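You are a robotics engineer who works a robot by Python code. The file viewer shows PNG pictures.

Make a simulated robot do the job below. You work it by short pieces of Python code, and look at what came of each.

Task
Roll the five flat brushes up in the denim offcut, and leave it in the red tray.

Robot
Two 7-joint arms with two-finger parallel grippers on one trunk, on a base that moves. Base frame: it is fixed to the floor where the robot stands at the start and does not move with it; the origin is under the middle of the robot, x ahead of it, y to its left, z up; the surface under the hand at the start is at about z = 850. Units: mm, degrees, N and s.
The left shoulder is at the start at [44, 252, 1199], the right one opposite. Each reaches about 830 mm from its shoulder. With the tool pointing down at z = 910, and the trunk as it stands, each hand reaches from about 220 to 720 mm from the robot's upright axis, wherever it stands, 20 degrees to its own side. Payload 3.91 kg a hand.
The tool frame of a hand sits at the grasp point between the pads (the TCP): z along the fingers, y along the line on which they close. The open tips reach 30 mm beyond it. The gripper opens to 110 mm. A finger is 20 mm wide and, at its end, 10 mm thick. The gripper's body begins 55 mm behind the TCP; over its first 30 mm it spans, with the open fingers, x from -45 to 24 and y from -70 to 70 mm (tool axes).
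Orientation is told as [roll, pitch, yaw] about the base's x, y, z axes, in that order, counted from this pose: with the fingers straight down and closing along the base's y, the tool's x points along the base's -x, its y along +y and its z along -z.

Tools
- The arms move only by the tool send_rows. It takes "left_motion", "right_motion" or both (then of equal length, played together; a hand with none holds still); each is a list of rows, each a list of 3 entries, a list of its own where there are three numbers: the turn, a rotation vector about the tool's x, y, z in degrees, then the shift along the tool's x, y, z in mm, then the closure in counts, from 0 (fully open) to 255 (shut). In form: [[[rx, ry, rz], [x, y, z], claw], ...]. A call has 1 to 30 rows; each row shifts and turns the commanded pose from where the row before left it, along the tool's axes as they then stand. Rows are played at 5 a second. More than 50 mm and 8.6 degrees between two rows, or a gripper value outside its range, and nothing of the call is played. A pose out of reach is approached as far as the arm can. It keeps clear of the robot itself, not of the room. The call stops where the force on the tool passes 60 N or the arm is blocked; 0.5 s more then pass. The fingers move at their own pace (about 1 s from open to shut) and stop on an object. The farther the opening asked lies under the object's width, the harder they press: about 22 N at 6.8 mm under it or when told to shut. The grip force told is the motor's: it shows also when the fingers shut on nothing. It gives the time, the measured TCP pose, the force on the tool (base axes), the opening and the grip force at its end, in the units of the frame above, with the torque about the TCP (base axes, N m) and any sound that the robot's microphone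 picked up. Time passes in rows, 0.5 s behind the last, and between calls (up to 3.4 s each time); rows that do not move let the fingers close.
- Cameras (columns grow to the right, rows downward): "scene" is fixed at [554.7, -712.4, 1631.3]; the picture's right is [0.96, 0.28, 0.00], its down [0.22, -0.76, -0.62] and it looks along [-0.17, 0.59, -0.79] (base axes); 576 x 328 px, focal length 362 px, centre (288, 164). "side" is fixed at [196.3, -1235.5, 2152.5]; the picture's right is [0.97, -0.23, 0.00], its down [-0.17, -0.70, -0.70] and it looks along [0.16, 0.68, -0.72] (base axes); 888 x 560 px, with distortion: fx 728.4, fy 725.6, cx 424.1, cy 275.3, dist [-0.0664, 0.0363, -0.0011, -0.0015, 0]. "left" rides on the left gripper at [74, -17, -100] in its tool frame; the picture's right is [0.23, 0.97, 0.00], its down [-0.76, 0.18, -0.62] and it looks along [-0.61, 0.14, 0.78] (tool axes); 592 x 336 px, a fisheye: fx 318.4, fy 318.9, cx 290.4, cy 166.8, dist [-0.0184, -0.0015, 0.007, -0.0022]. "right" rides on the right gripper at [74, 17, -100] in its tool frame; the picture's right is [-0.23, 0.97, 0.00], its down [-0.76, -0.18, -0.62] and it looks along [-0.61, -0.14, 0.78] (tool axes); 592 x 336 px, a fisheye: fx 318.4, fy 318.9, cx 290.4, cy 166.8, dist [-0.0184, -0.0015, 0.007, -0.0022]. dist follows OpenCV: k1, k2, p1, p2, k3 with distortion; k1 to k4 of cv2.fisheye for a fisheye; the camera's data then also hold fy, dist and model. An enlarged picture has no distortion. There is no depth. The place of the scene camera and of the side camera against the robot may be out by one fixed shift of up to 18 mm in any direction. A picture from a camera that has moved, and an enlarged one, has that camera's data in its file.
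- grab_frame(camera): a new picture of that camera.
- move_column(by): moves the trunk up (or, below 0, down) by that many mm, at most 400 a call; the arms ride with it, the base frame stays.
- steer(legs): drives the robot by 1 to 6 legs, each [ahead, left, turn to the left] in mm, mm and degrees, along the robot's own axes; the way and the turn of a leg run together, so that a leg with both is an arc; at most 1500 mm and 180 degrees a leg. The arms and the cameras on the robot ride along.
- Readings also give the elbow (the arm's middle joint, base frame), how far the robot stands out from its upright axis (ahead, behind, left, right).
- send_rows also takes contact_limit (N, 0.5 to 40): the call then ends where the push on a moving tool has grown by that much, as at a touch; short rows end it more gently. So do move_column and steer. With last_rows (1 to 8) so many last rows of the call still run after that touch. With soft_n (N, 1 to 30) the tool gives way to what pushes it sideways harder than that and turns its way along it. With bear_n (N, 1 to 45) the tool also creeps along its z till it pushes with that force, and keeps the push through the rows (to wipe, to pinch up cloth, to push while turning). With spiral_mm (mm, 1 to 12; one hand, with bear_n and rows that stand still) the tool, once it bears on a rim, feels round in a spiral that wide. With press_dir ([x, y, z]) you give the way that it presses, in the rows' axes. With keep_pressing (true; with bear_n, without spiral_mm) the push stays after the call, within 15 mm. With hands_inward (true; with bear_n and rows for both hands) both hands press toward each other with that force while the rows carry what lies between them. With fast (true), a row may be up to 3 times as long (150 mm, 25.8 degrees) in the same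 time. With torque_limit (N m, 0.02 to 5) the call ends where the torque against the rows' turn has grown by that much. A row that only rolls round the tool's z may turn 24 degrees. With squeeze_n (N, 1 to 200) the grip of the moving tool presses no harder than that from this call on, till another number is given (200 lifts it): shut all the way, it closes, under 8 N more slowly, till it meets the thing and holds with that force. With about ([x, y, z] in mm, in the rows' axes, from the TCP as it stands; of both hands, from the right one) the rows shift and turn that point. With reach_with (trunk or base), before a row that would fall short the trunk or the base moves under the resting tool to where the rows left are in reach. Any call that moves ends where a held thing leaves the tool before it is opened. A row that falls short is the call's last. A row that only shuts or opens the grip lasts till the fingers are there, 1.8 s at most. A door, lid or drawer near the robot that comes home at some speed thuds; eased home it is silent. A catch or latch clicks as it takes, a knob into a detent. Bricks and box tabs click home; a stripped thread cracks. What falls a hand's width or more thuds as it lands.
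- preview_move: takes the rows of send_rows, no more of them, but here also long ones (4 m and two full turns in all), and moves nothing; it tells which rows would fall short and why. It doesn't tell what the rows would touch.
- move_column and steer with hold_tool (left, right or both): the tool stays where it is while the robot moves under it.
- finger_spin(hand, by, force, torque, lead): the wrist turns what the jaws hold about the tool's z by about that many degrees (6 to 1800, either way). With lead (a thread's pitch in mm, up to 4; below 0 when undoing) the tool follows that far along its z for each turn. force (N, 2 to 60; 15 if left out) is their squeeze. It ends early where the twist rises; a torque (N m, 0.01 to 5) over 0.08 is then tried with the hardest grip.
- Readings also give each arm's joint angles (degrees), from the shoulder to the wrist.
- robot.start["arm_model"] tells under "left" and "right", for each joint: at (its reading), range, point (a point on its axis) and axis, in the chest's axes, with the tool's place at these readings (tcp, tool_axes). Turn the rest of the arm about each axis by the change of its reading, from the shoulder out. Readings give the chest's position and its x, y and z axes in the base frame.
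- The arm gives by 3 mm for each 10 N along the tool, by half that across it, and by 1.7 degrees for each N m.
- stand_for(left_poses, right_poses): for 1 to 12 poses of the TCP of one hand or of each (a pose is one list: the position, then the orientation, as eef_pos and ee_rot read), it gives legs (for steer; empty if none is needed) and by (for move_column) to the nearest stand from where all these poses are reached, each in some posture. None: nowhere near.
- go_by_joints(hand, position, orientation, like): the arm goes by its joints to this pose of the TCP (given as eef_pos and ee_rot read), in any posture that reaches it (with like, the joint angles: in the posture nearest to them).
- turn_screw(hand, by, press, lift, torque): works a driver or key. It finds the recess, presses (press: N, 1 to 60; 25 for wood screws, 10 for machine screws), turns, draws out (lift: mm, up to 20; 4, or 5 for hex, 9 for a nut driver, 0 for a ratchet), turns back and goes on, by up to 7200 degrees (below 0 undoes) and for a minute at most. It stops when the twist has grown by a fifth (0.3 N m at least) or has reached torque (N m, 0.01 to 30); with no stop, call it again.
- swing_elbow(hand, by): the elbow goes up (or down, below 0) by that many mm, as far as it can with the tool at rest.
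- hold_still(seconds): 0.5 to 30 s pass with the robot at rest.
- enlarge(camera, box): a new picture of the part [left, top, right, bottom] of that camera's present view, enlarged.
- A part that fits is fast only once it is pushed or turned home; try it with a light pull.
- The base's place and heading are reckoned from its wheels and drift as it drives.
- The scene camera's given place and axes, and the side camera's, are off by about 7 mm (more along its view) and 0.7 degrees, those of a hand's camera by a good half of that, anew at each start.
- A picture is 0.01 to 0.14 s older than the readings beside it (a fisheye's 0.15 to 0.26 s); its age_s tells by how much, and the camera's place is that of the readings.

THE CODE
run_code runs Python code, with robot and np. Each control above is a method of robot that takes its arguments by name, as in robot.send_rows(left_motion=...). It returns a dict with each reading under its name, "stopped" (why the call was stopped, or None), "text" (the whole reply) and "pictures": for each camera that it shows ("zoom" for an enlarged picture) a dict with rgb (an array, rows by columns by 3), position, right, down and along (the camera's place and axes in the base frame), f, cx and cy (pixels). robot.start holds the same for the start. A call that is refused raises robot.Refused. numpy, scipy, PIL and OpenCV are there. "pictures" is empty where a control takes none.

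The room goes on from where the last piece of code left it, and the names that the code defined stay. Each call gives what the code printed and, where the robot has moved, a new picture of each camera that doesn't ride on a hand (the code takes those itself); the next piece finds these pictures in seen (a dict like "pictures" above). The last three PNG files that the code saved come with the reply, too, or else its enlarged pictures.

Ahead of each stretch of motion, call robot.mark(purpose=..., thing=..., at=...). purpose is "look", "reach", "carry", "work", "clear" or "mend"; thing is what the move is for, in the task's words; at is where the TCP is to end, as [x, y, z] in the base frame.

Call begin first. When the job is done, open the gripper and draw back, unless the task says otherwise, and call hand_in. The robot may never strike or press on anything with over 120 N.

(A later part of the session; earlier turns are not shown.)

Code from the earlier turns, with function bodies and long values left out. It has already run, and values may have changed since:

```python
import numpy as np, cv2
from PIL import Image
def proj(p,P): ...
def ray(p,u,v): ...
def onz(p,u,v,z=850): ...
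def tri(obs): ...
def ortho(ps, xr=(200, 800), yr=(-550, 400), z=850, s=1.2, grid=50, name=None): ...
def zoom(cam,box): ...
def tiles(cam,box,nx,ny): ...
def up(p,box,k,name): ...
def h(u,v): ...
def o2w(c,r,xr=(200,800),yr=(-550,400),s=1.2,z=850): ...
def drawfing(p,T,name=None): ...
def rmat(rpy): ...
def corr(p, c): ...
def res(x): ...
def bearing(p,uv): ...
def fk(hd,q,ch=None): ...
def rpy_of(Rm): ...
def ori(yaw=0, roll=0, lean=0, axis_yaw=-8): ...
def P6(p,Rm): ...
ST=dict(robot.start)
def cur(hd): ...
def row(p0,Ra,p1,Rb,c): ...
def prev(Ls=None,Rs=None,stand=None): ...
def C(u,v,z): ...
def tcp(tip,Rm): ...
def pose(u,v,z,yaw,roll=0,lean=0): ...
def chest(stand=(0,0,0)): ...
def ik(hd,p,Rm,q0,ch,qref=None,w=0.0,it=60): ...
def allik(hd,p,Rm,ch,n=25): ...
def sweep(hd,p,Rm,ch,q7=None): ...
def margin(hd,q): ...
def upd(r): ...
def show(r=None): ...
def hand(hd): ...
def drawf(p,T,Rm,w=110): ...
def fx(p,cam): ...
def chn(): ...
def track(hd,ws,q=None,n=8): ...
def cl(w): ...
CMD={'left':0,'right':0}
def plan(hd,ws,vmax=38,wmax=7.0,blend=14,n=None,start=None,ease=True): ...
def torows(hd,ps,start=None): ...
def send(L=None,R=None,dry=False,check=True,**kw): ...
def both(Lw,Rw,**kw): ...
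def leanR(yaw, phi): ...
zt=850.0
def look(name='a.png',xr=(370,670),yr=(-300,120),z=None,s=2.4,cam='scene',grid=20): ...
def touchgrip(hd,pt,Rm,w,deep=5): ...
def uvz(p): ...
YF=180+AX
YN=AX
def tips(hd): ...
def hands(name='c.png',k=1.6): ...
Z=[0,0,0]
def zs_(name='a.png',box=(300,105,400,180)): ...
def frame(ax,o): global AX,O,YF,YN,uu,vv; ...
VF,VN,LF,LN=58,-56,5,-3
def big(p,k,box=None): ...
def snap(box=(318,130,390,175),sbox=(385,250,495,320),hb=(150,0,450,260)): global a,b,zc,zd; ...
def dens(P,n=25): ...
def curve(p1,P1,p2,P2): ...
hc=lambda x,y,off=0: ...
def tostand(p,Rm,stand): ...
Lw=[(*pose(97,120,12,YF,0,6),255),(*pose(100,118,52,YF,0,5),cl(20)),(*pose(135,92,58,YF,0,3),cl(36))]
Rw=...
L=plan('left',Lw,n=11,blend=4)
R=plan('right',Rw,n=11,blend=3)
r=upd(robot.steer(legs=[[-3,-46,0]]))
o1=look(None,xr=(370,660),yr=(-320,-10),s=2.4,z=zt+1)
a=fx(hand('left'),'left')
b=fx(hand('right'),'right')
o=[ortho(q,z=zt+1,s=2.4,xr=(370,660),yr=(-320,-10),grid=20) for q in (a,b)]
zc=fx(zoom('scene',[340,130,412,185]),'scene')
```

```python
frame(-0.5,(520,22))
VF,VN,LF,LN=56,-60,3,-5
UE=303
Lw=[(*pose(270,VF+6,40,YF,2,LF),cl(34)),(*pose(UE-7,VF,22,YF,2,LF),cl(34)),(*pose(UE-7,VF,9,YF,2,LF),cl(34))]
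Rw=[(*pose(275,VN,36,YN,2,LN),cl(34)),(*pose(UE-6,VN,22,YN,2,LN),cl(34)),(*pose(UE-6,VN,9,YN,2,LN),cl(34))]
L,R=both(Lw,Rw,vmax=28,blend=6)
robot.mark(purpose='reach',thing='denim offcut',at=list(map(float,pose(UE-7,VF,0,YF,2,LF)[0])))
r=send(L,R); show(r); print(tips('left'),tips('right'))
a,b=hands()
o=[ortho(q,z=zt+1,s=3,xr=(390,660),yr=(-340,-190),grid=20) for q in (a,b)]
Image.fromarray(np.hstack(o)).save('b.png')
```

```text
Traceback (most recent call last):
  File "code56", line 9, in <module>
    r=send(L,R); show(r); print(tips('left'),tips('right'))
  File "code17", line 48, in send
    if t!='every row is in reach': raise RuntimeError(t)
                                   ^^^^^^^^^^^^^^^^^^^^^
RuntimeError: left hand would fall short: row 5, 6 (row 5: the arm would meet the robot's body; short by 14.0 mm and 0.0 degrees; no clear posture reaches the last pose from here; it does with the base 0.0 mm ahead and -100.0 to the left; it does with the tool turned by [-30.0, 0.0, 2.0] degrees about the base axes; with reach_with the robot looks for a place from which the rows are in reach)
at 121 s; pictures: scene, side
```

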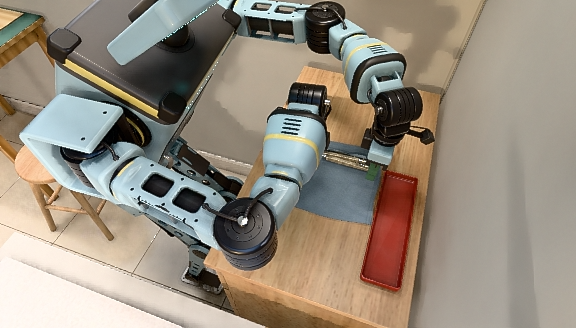

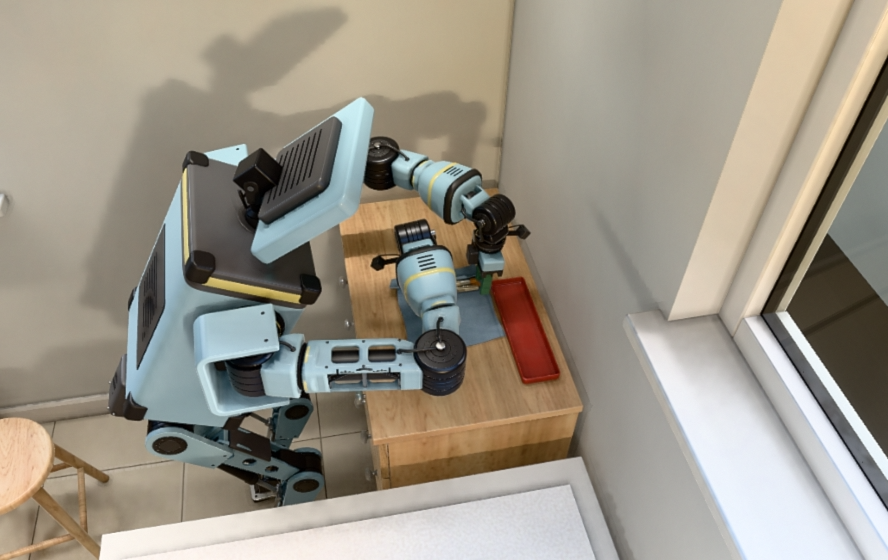

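```python
for VF,VN,LF,LN,ro in ((56,-60,0,-8,1),(56,-60,-3,-11,1),(50,-62,0,-9,1),(50,-62,-3,-12,1),(46,-64,-2,-12,0.5),(50,-62,-6,-15,1)):
    Lw=[(*pose(270,VF+6,40,YF,ro,LF),cl(34)),(*pose(UE-7,VF,22,YF,ro,LF),cl(34)),(*pose(UE-5,VF,-1,YF,ro,LF),cl(34))]
    Rw=[(*pose(275,VN,36,YN,2,LN),cl(34)),(*pose(UE-6,VN,22,YN,2,LN),cl(34)),(*pose(UE-6,VN,-1,YN,2,LN),cl(34))]
    L,R=both(Lw,Rw,vmax=28,blend=6); print(VF,VN,LF,LN,ro,end=' '); send(L,R,dry=True)
```

```text
56 -60 0 -8 1 8 rows: left hand would fall short: row 6 (row 6: the arm would meet the robot's body; short by 9.0 mm and 0.0 degrees; no clear posture reaches the last pose from here; it does with the base 0.0 mm ahead and -100.0 to the left; it does with the tool turned by [-15.0, 0.0, 0.0] degrees about the base axes; with reach_with the robot looks for a place from which the rows are in reach)
56 -60 -3 -11 1 8 rows: every row is in reach
50 -62 0 -9 1 8 rows: every row is in reach
50 -62 -3 -12 1 8 rows: every row is in reach
46 -64 -2 -12 0.5 8 rows: every row is in reach
50 -62 -6 -15 1 8 rows: every row is in reach
at 121 s; pictures: scene, side
```

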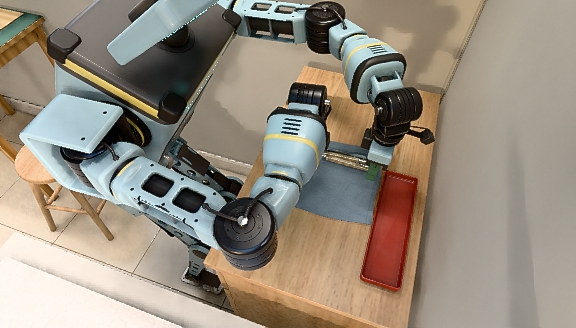

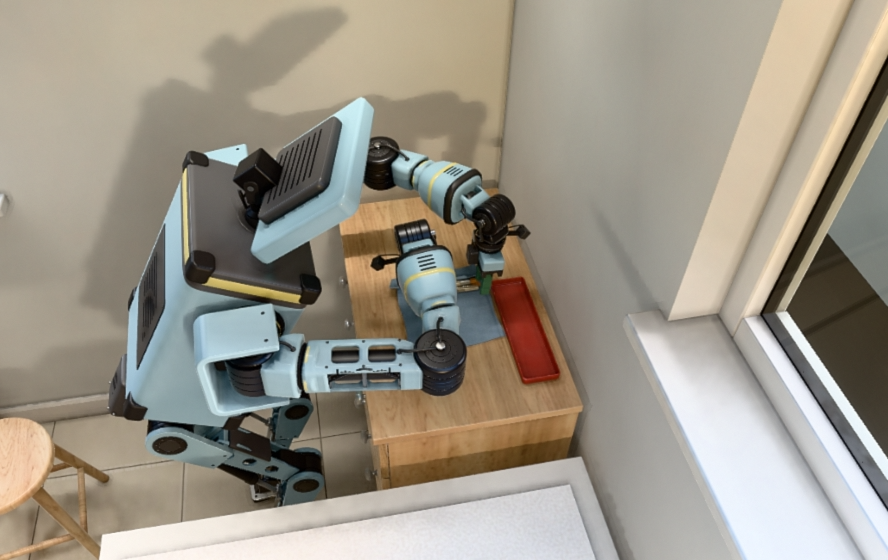

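```python
VF,VN,LF,LN=50,-62,-2,-10
Lw=[(*pose(270,VF+6,40,YF,1.5,LF),cl(34)),(*pose(UE-7,VF,22,YF,1.5,LF),cl(34)),(*pose(UE-7,VF,9,YF,1.5,LF),cl(34))]
Rw=[(*pose(275,VN,36,YN,2,LN),cl(34)),(*pose(UE-6,VN,22,YN,2,LN),cl(34)),(*pose(UE-6,VN,9,YN,2,LN),cl(34))]
L,R=both(Lw,Rw,vmax=28,blend=6)
robot.mark(purpose='reach',thing='denim offcut',at=list(map(float,pose(UE-7,VF,0,YF,2,LF)[0])))
r=send(L,R); show(r); print(tips('left'),tips('right'))
a,b=hands()
o=[ortho(q,z=zt+1,s=3,xr=(390,660),yr=(-340,-190),grid=20) for q in (a,b)]
Image.fromarray(np.hstack(o)).save('b.png')
```

```text
stopped: None
left pos [566.3, -275.2, 887.9] rot [-1.5, 2.0, 179.3] F [0.3, 0.0, 0.2] w 34.6 g 0.0 
    q [122.0, -14.3, -96.3, 50.9, -86.9, 86.2, 64.3] elbow [400.8, -11.9, 1098.8]
right pos [451.3, -273.5, 888.1] rot [1.9, -10.0, -0.9] F [-0.1, 0.0, -1.0] w 34.3 g 0.1 
    q [115.4, 37.3, -87.7, 123.9, 76.4, -89.3, 87.2] elbow [368.5, -584.5, 1068.1]
base [14.7, -155.6, 0.0] chest [69.5, -155.0, 1102.1] t 123.0
[296.   49.9   7.9] [295.1 -60.9   8.6]
at 123 s; pictures: scene, side, c.png, b.png
```

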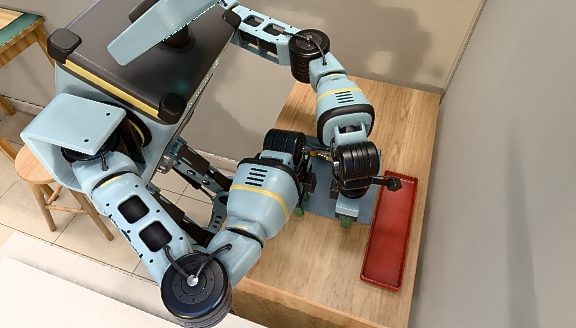

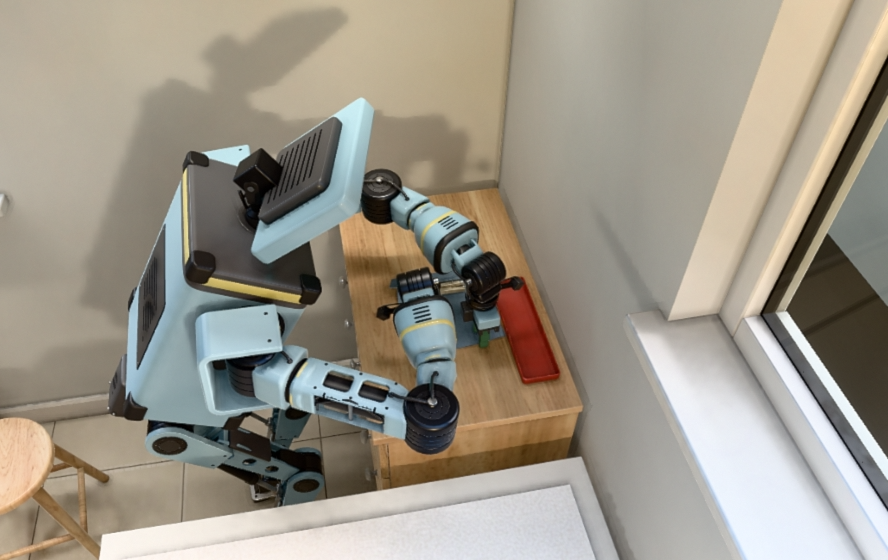

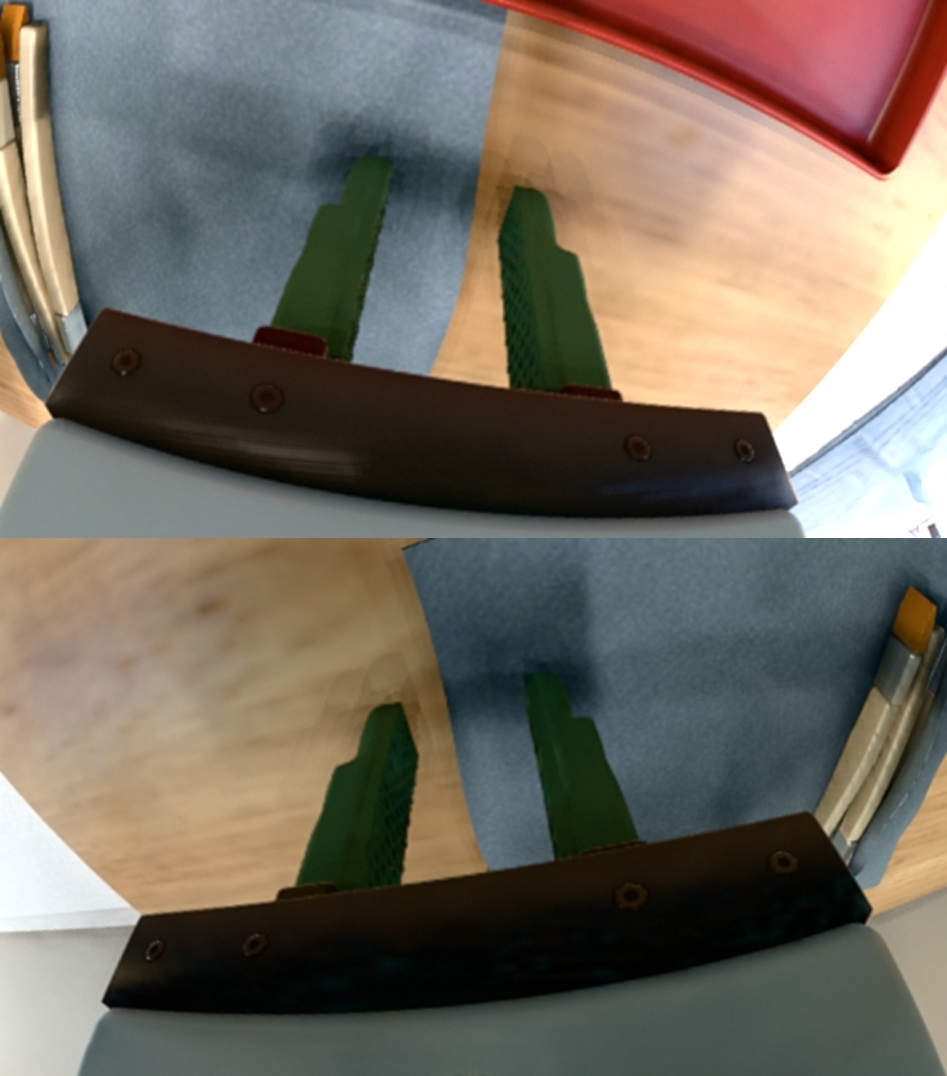

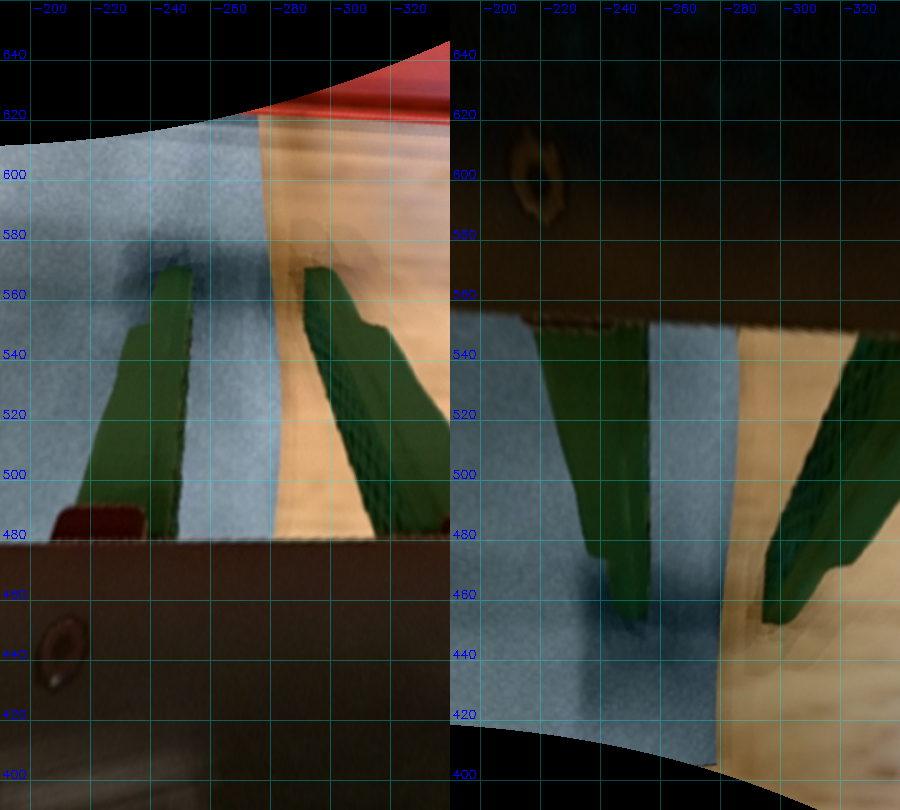

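```python
L,R=both([(*pose(296.5,VF,2.5,YF,1.5,LF),cl(34))],[(*pose(295.5,VN,3.5,YN,2,LN),cl(34))],vmax=10)
r=send(L,R); print(tips('left'),tips('right'),ST['left_force'],ST['right_force'])
r=upd(robot.send_rows(left_motion=[[Z,Z,cl(34)]]*4,right_motion=[[Z,Z,cl(34)]]*4,bear_n=5)); print(tips('left'),tips('right'),ST['left_force'],ST['right_force'])
robot.mark(purpose='work',thing='denim offcut',at=list(map(float,cur('left')[0])))
rows=[[Z,Z,cl(w)] for w in (16,0,0)]
r=upd(robot.send_rows(left_motion=rows,right_motion=rows,bear_n=5)); CMD['left']=CMD['right']=255; show(r)
print(tips('left'),tips('right'))
a,b=hands()
```

```text
[294.4  49.9   2.6] [297.1 -62.4   3.1] [-0.4, -0.4, 0.6] [0.0, 0.9, 1.3]
[295.2  49.8   0.2] [297.1 -62.9   2.8] [-0.1, -0.6, 5.3] [-0.6, -1.4, 4.7]
stopped: None
left pos [566.2, -274.3, 880.5] rot [-1.7, 2.3, 179.7] F [0.8, 1.3, 6.4] w 8.1 g 3.9 
    q [121.4, -14.7, -96.8, 50.3, -87.5, 85.8, 64.6] elbow [402.6, -16.2, 1091.6]
right pos [449.6, -274.6, 882.8] rot [2.1, -10.2, -0.9] F [0.2, 0.2, 4.5] w 2.4 g 22.3 
    q [114.4, 37.6, -87.7, 124.0, 75.3, -88.8, 87.1] elbow [369.2, -584.6, 1065.1]
base [14.7, -155.6, 0.0] chest [69.2, -154.6, 1101.2] t 130.7
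[295.   50.    0.5] [296.1 -62.5   3.3]
at 131 s; pictures: scene, side, c.png
```

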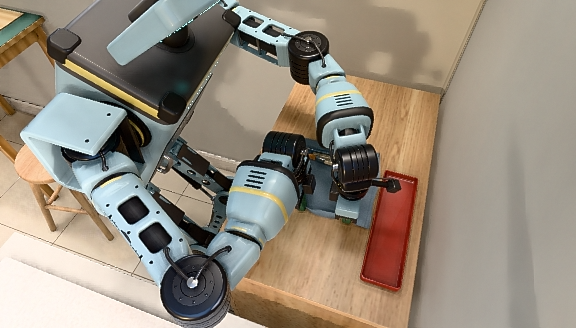

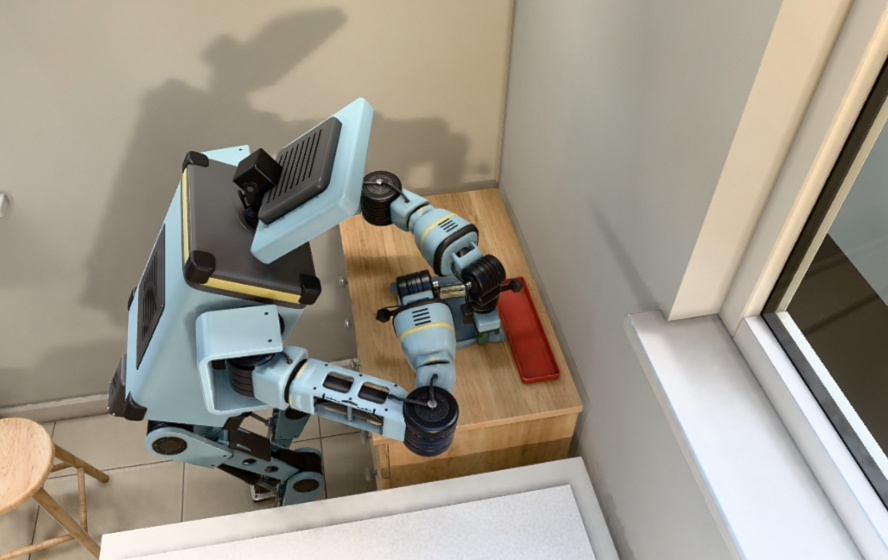

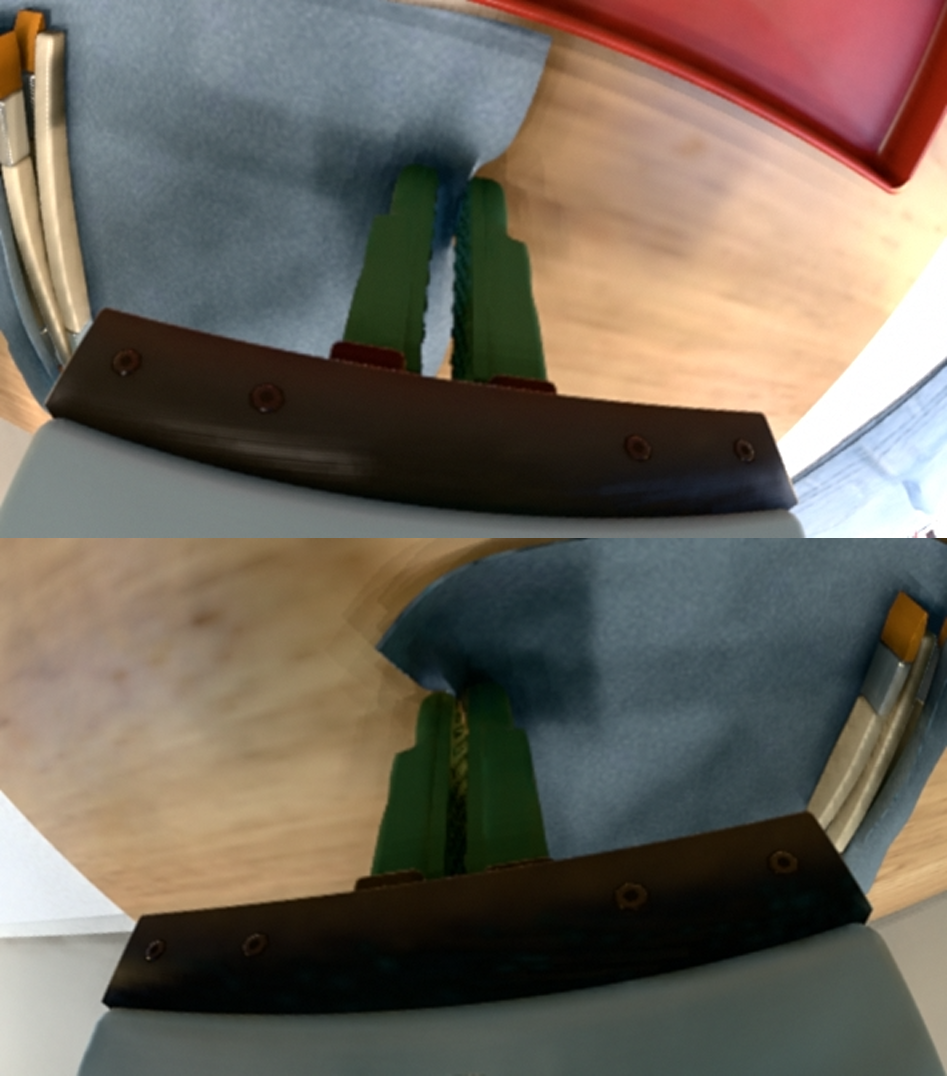

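```python
arc=[(293,14,1.5),(284,42,0),(264,81,-2),(232,113,-4),(192,134,-6),(158,141,-7)]
ln=np.linspace(0,1,len(arc))
Lw=[(*pose(u,VF+1,z,YF,ro,LF+5*s),255) for (u,z,ro),s in zip(arc,ln)]; Rw=[(*pose(u,VN+0.5,z,YN,ro,LN+4*s),255) for (u,z,ro),s in zip(arc,ln)]
L,R=both(Lw,Rw,vmax=20,wmax=5,blend=6)
robot.mark(purpose='work',thing='denim offcut',at=list(map(float,pose(25,VF,50,YF,0,3)[0])))
r=send(L,R); show(r); print(tips('left'),tips('right'))
snap(box=(305,100,410,190),sbox=(375,220,505,330),hb=(100,0,460,260))
```

```text
stopped: None
left pos [573.4, -133.1, 1017.6] rot [7.2, -3.3, 179.1] F [-2.5, 0.1, -0.4] w 7.6 g 3.8 
    q [130.2, 12.7, -85.0, 73.0, -76.4, 94.9, 61.4] elbow [414.3, 138.4, 1153.6]
right pos [454.9, -132.4, 1018.2] rot [-6.7, -6.2, 0.1] F [1.2, 0.1, 0.5] w 2.2 g 22.4 
    q [135.2, 6.8, -86.5, 96.5, 99.2, -100.2, 90.2] elbow [409.7, -419.1, 1178.8]
base [14.7, -155.7, 0.0] chest [69.9, -154.8, 1102.1] t 133.7
[158.4  53.  137.9] [158.4 -60.5 138.6]
at 134 s; pictures: scene, side, a.png, b.png, c.png
```

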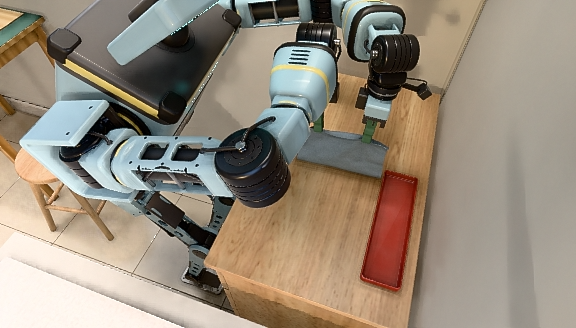

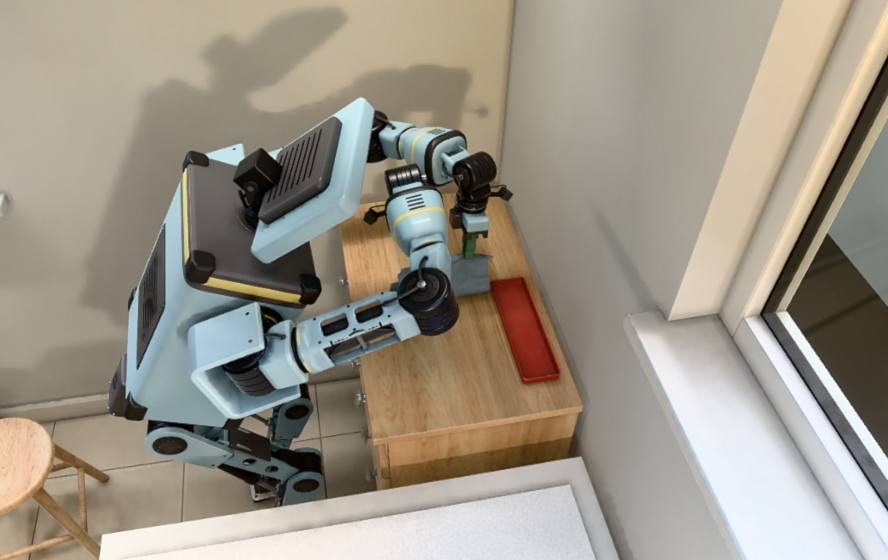

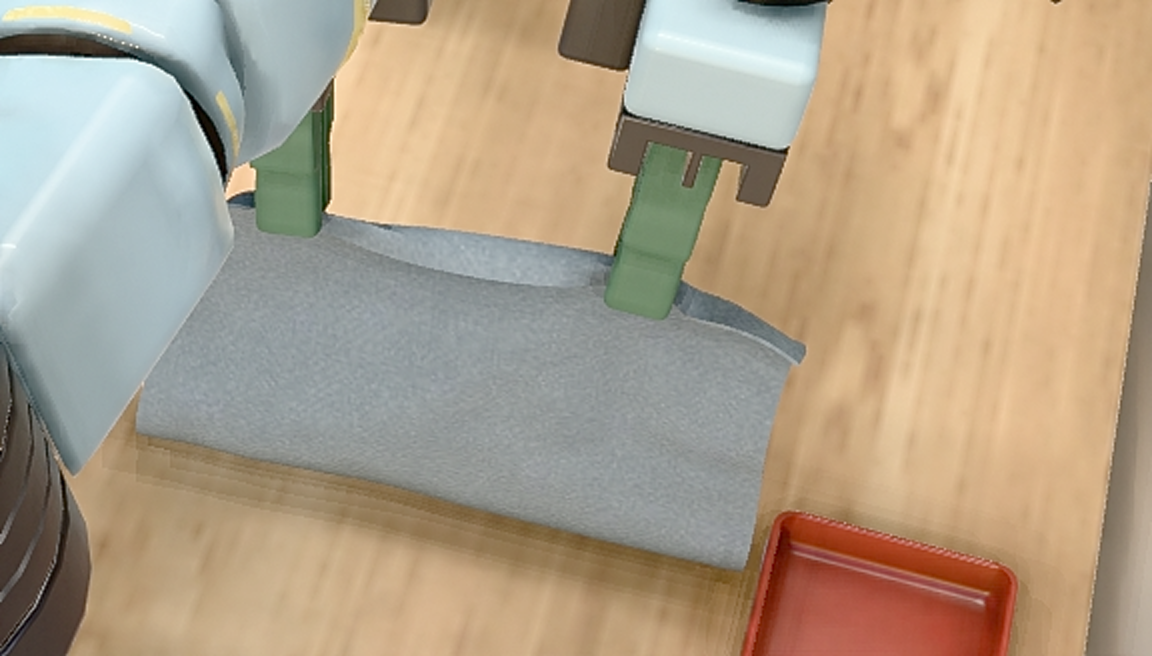

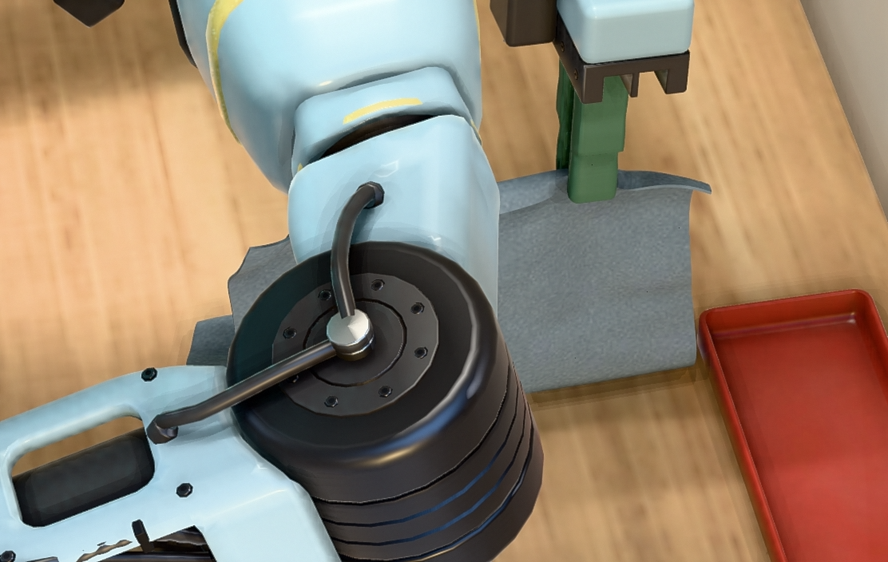

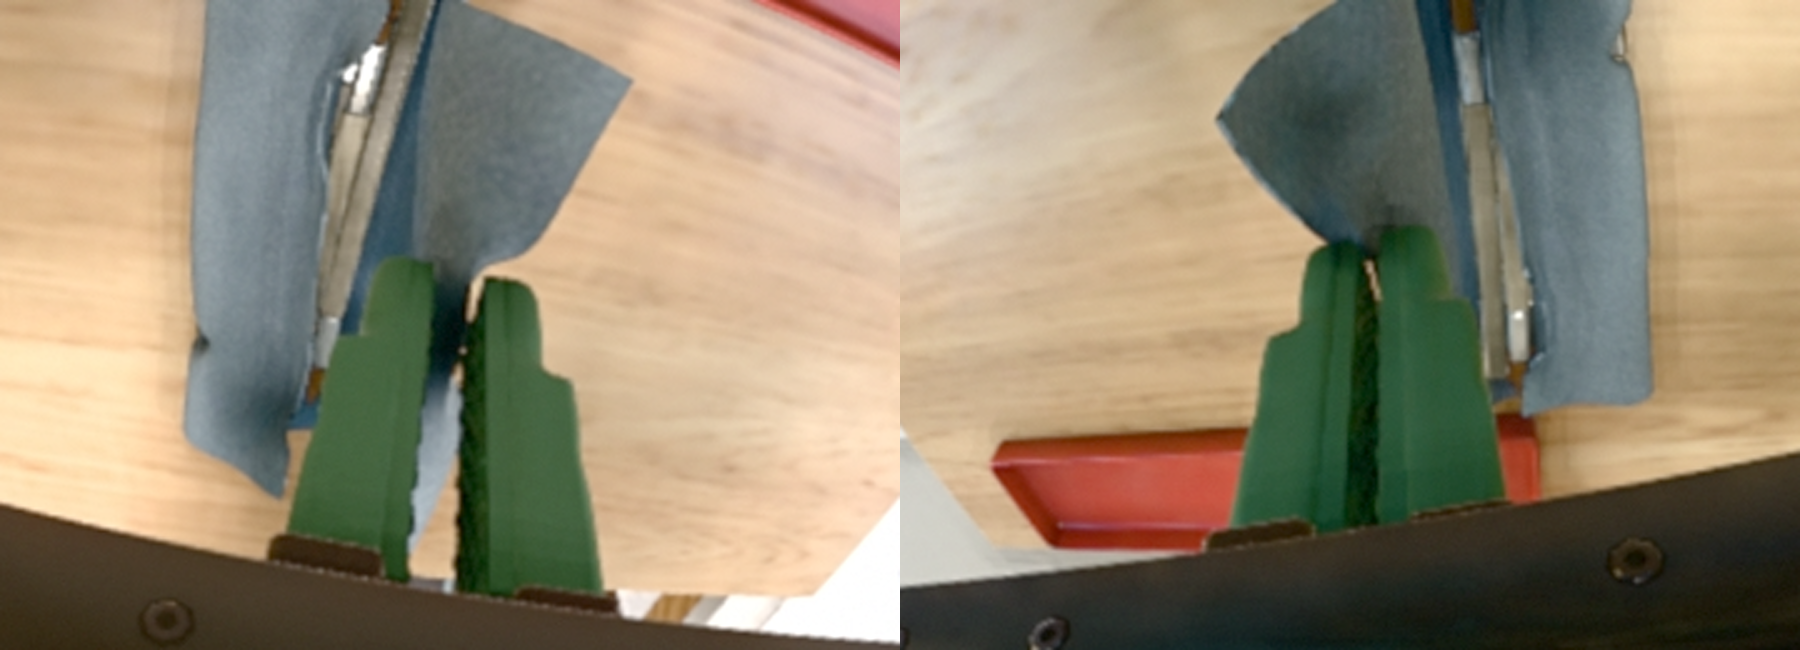

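```python
o=[ortho(q,z=zt+14,s=3.5,xr=(390,650),yr=(-190,-30),grid=20) for q in (a,b)]
Image.fromarray((255*(np.hstack(o)/255.)**0.7).astype(np.uint8)).save('b.png')
print(a['position'],b['position'])
for q in ((140,432),(400,490),(745,567)):
    d=ray(zc,q[0]/2,q[1]/2); print(uvz(onz(zc,q[0]/2,q[1]/2,zt+6)))
```

```text
[ 653.5 -106.  1109.3] [ 375.5 -106.9 1109.9]
[ 159.6 -109.6    6. ]
[158.5 -11.9   6. ]
[157.3 112.9   6. ]
at 134 s; pictures: b.png
```

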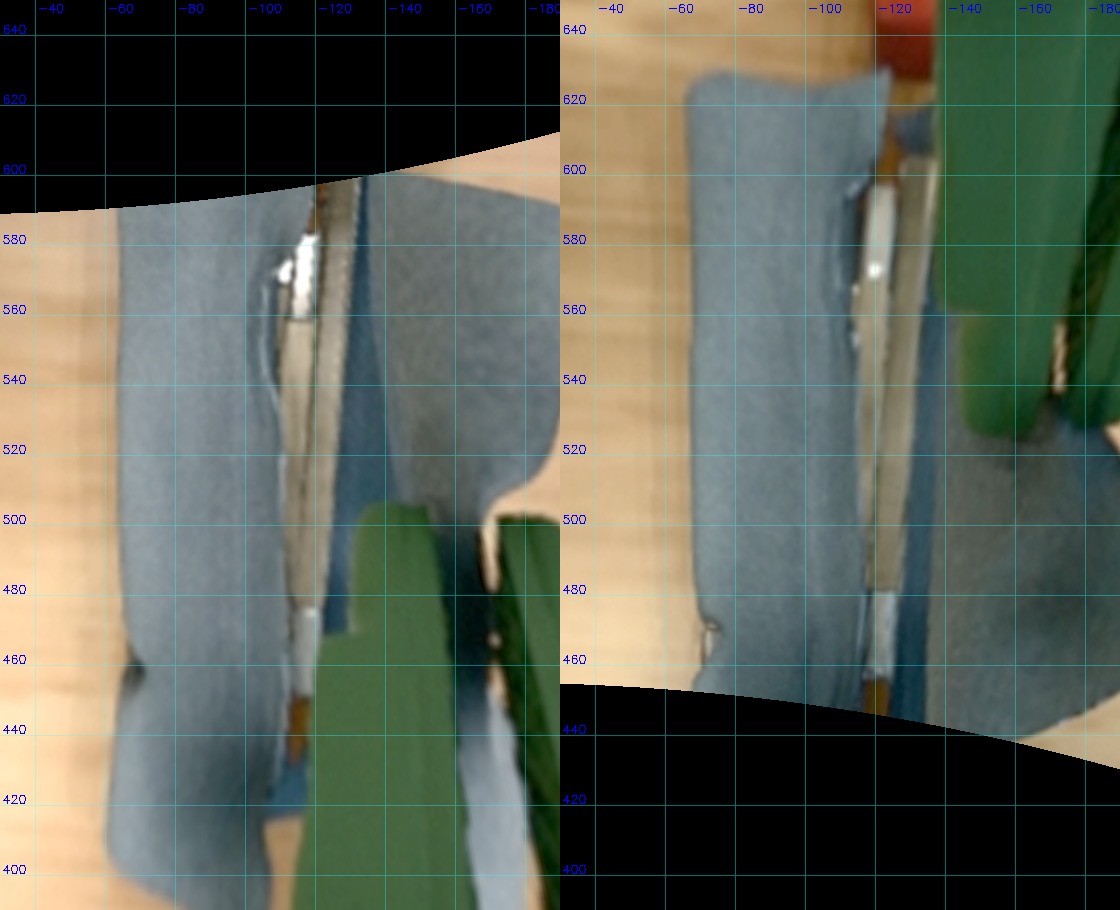

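```python
VF,VN,LF,LN=52,-61,3,-6
arc=[(151,150,-7),(142,160,-7)]
Lw=[(*pose(u,VF,z,YF,ro,LF),255) for u,z,ro in arc]; Rw=[(*pose(u,VN,z,YN,ro,LN),255) for u,z,ro in arc]
L,R=both(Lw,Rw,vmax=7,wmax=5,blend=3)
r=send(L,R); show(r); print(tips('left'),tips('right'))
snap(box=(305,100,410,190),sbox=(375,220,505,330),hb=(100,0,460,260))
o=[ortho(q,z=zt+14,s=3.5,xr=(390,650),yr=(-190,-30),grid=20) for q in (a,b)]
Image.fromarray((255*(np.hstack(o)/255.)**0.7).astype(np.uint8)).save('b.png')
```

```text
stopped: None
left pos [570.6, -116.4, 1040.7] rot [7.2, -3.2, 179.1] F [-0.7, -0.9, -0.5] w 7.6 g 4.4 
    q [131.8, 14.8, -84.0, 73.8, -75.2, 97.0, 60.8] elbow [409.4, 153.2, 1163.8]
right pos [454.3, -116.3, 1038.5] rot [-7.3, -6.0, 0.2] F [0.1, -0.5, 0.0] w 2.2 g 21.5 
    q [138.8, 3.6, -87.5, 91.9, 102.7, -100.1, 88.7] elbow [404.9, -395.8, 1198.6]
base [14.7, -155.6, 0.0] chest [69.2, -155.7, 1103.1] t 135.6
[141.7  50.1 161. ] [142.6 -61.3 158.9]
at 136 s; pictures: scene, side, a.png, c.png, b.png
```

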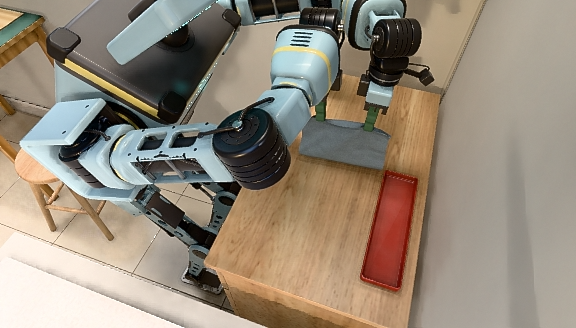

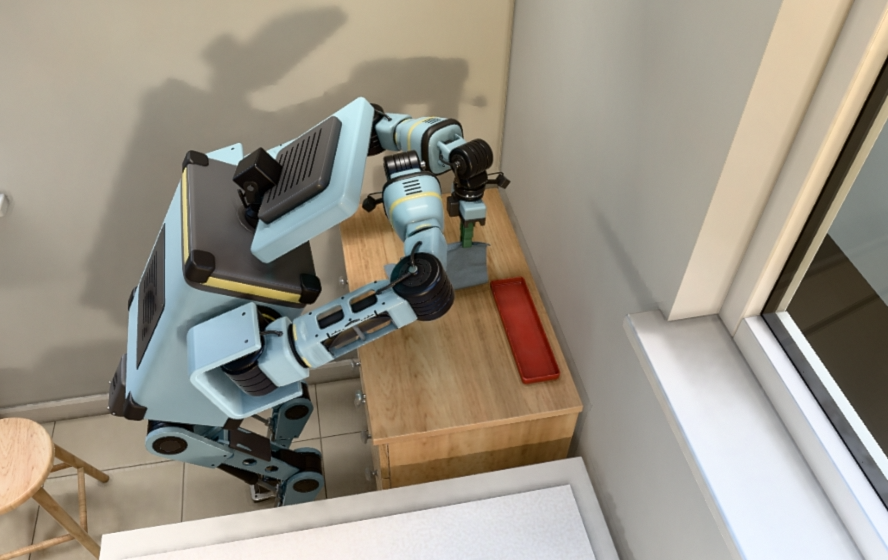

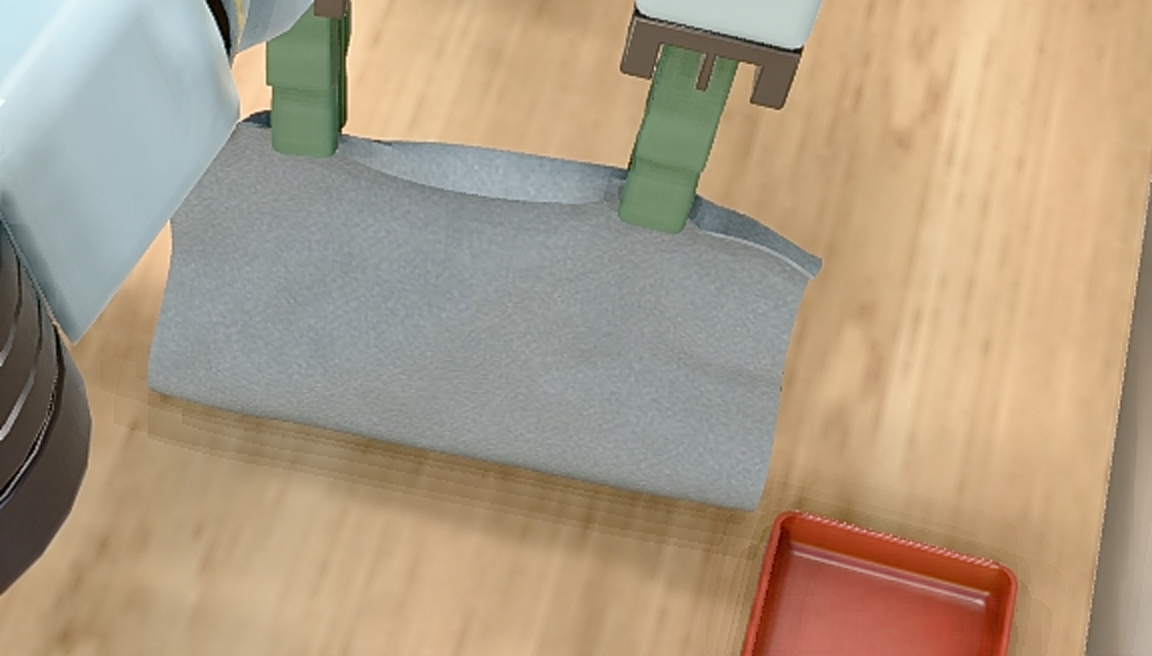

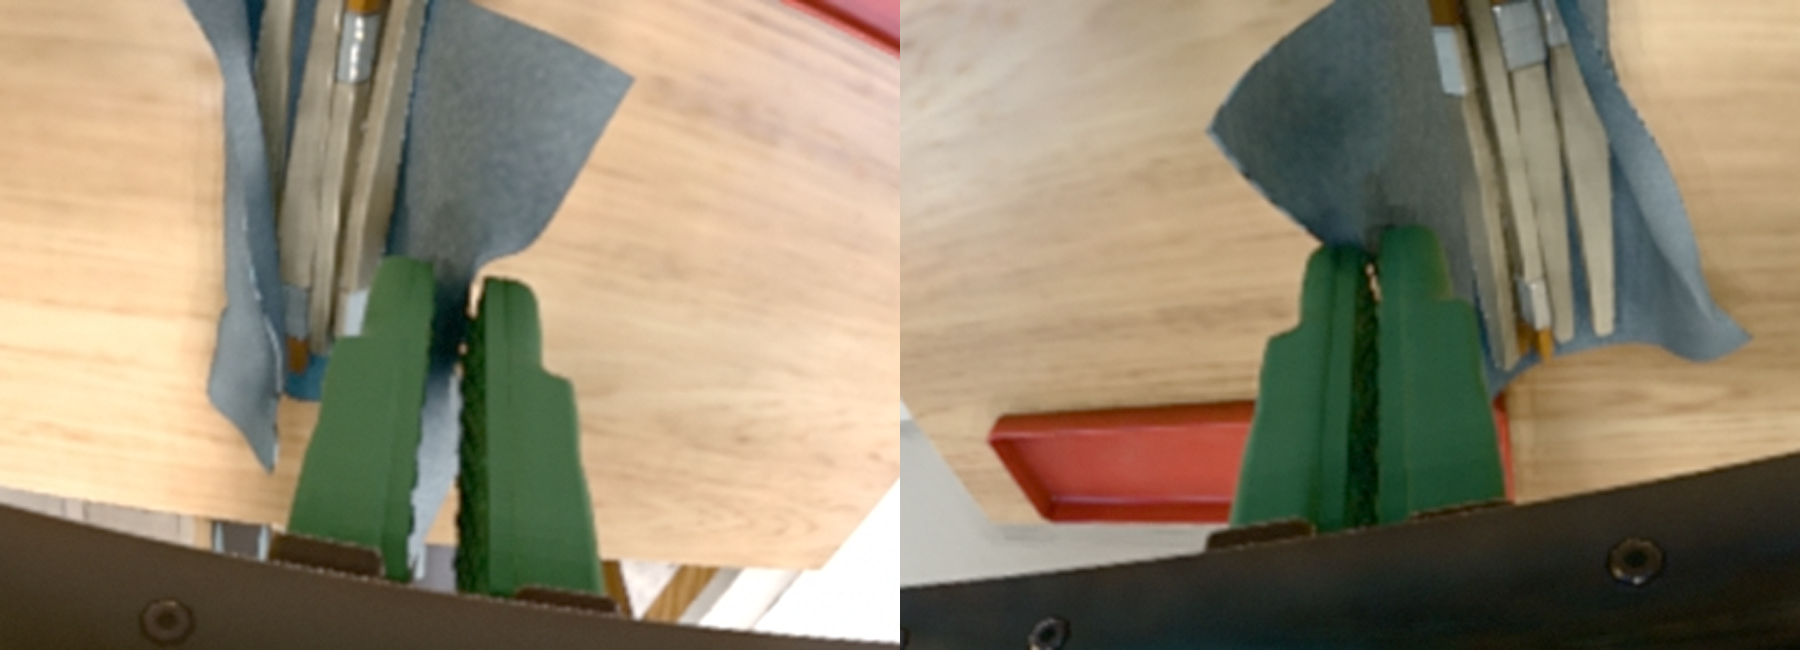

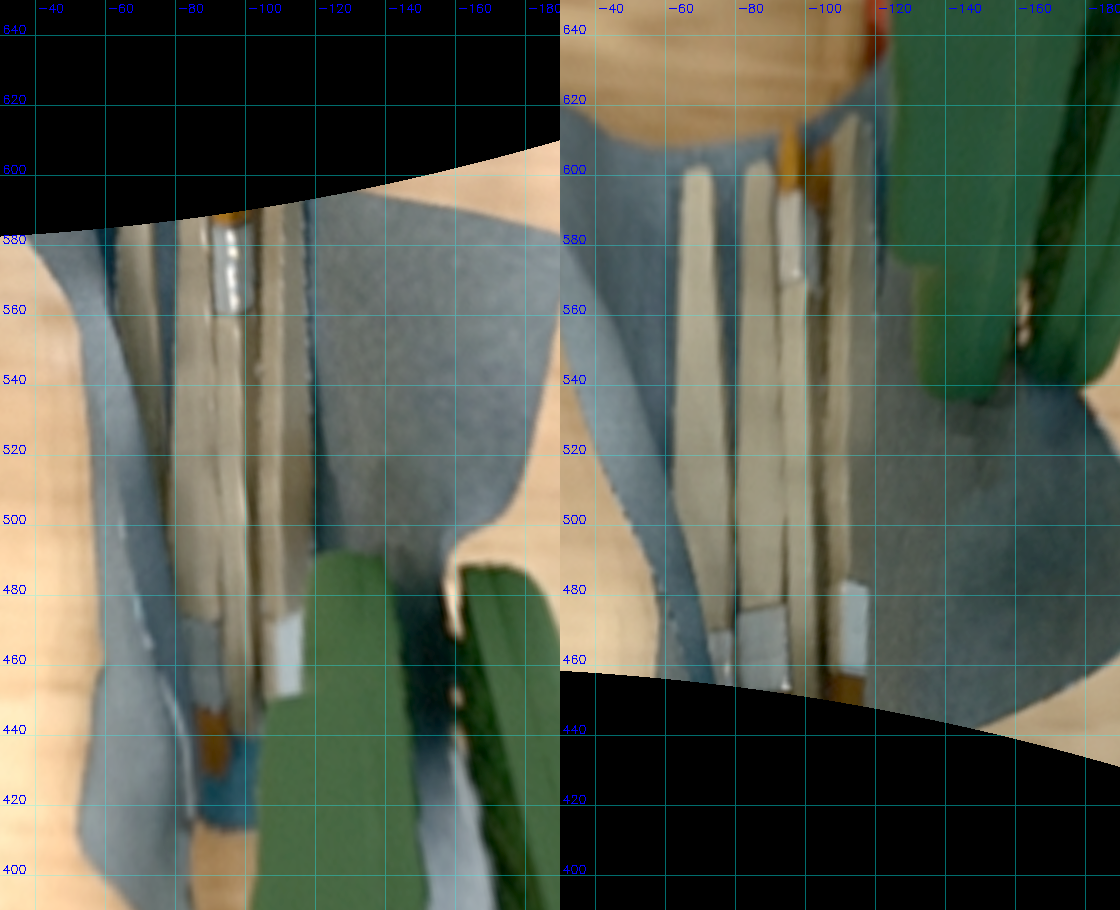

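```python
arc=[(186,146,-6),(228,121,-4),(264,83,-2),(286,42,0),(293,10,1)]
ln=np.linspace(0.2,1,len(arc))
Lw=[(*pose(u,50,z,YF,ro,3-5*s),255) for (u,z,ro),s in zip(arc,ln)]; Rw=[(*pose(u,-62,z,YN,ro,-6-4*s),255) for (u,z,ro),s in zip(arc,ln)]
L,R=both(Lw,Rw,vmax=24,wmax=5,blend=6)
L+= [(L[-1][0],L[-1][1],cl(32))]; R+=[(R[-1][0],R[-1][1],cl(32))]
robot.mark(purpose='mend',thing='denim offcut',at=list(map(float,L[-1][0])))
r=send(L,R); show(r); print(tips('left'),tips('right'))
snap(box=(305,110,410,200),sbox=(375,230,505,340),hb=(0,0,400,260))
```

```text
stopped: None
left pos [568.4, -272.9, 887.5] rot [-1.2, 2.4, 179.2] F [0.2, -0.4, 0.6] w 32.0 g 0.1 
    q [121.9, -14.0, -95.4, 51.0, -87.9, 86.3, 64.1] elbow [399.5, -10.7, 1094.1]
right pos [450.3, -270.5, 890.3] rot [1.2, -9.7, -0.6] F [0.3, -0.3, -0.2] w 32.4 g 0.1 
    q [124.7, 36.0, -96.9, 123.3, 80.8, -83.0, 88.7] elbow [374.1, -577.0, 1106.0]
base [14.7, -155.6, 0.0] chest [69.1, -154.9, 1099.7] t 139.6
[293.8  52.2   7.5] [292.5 -62.1  10.7]
at 140 s; pictures: scene, side, a.png, b.png, c.png
```

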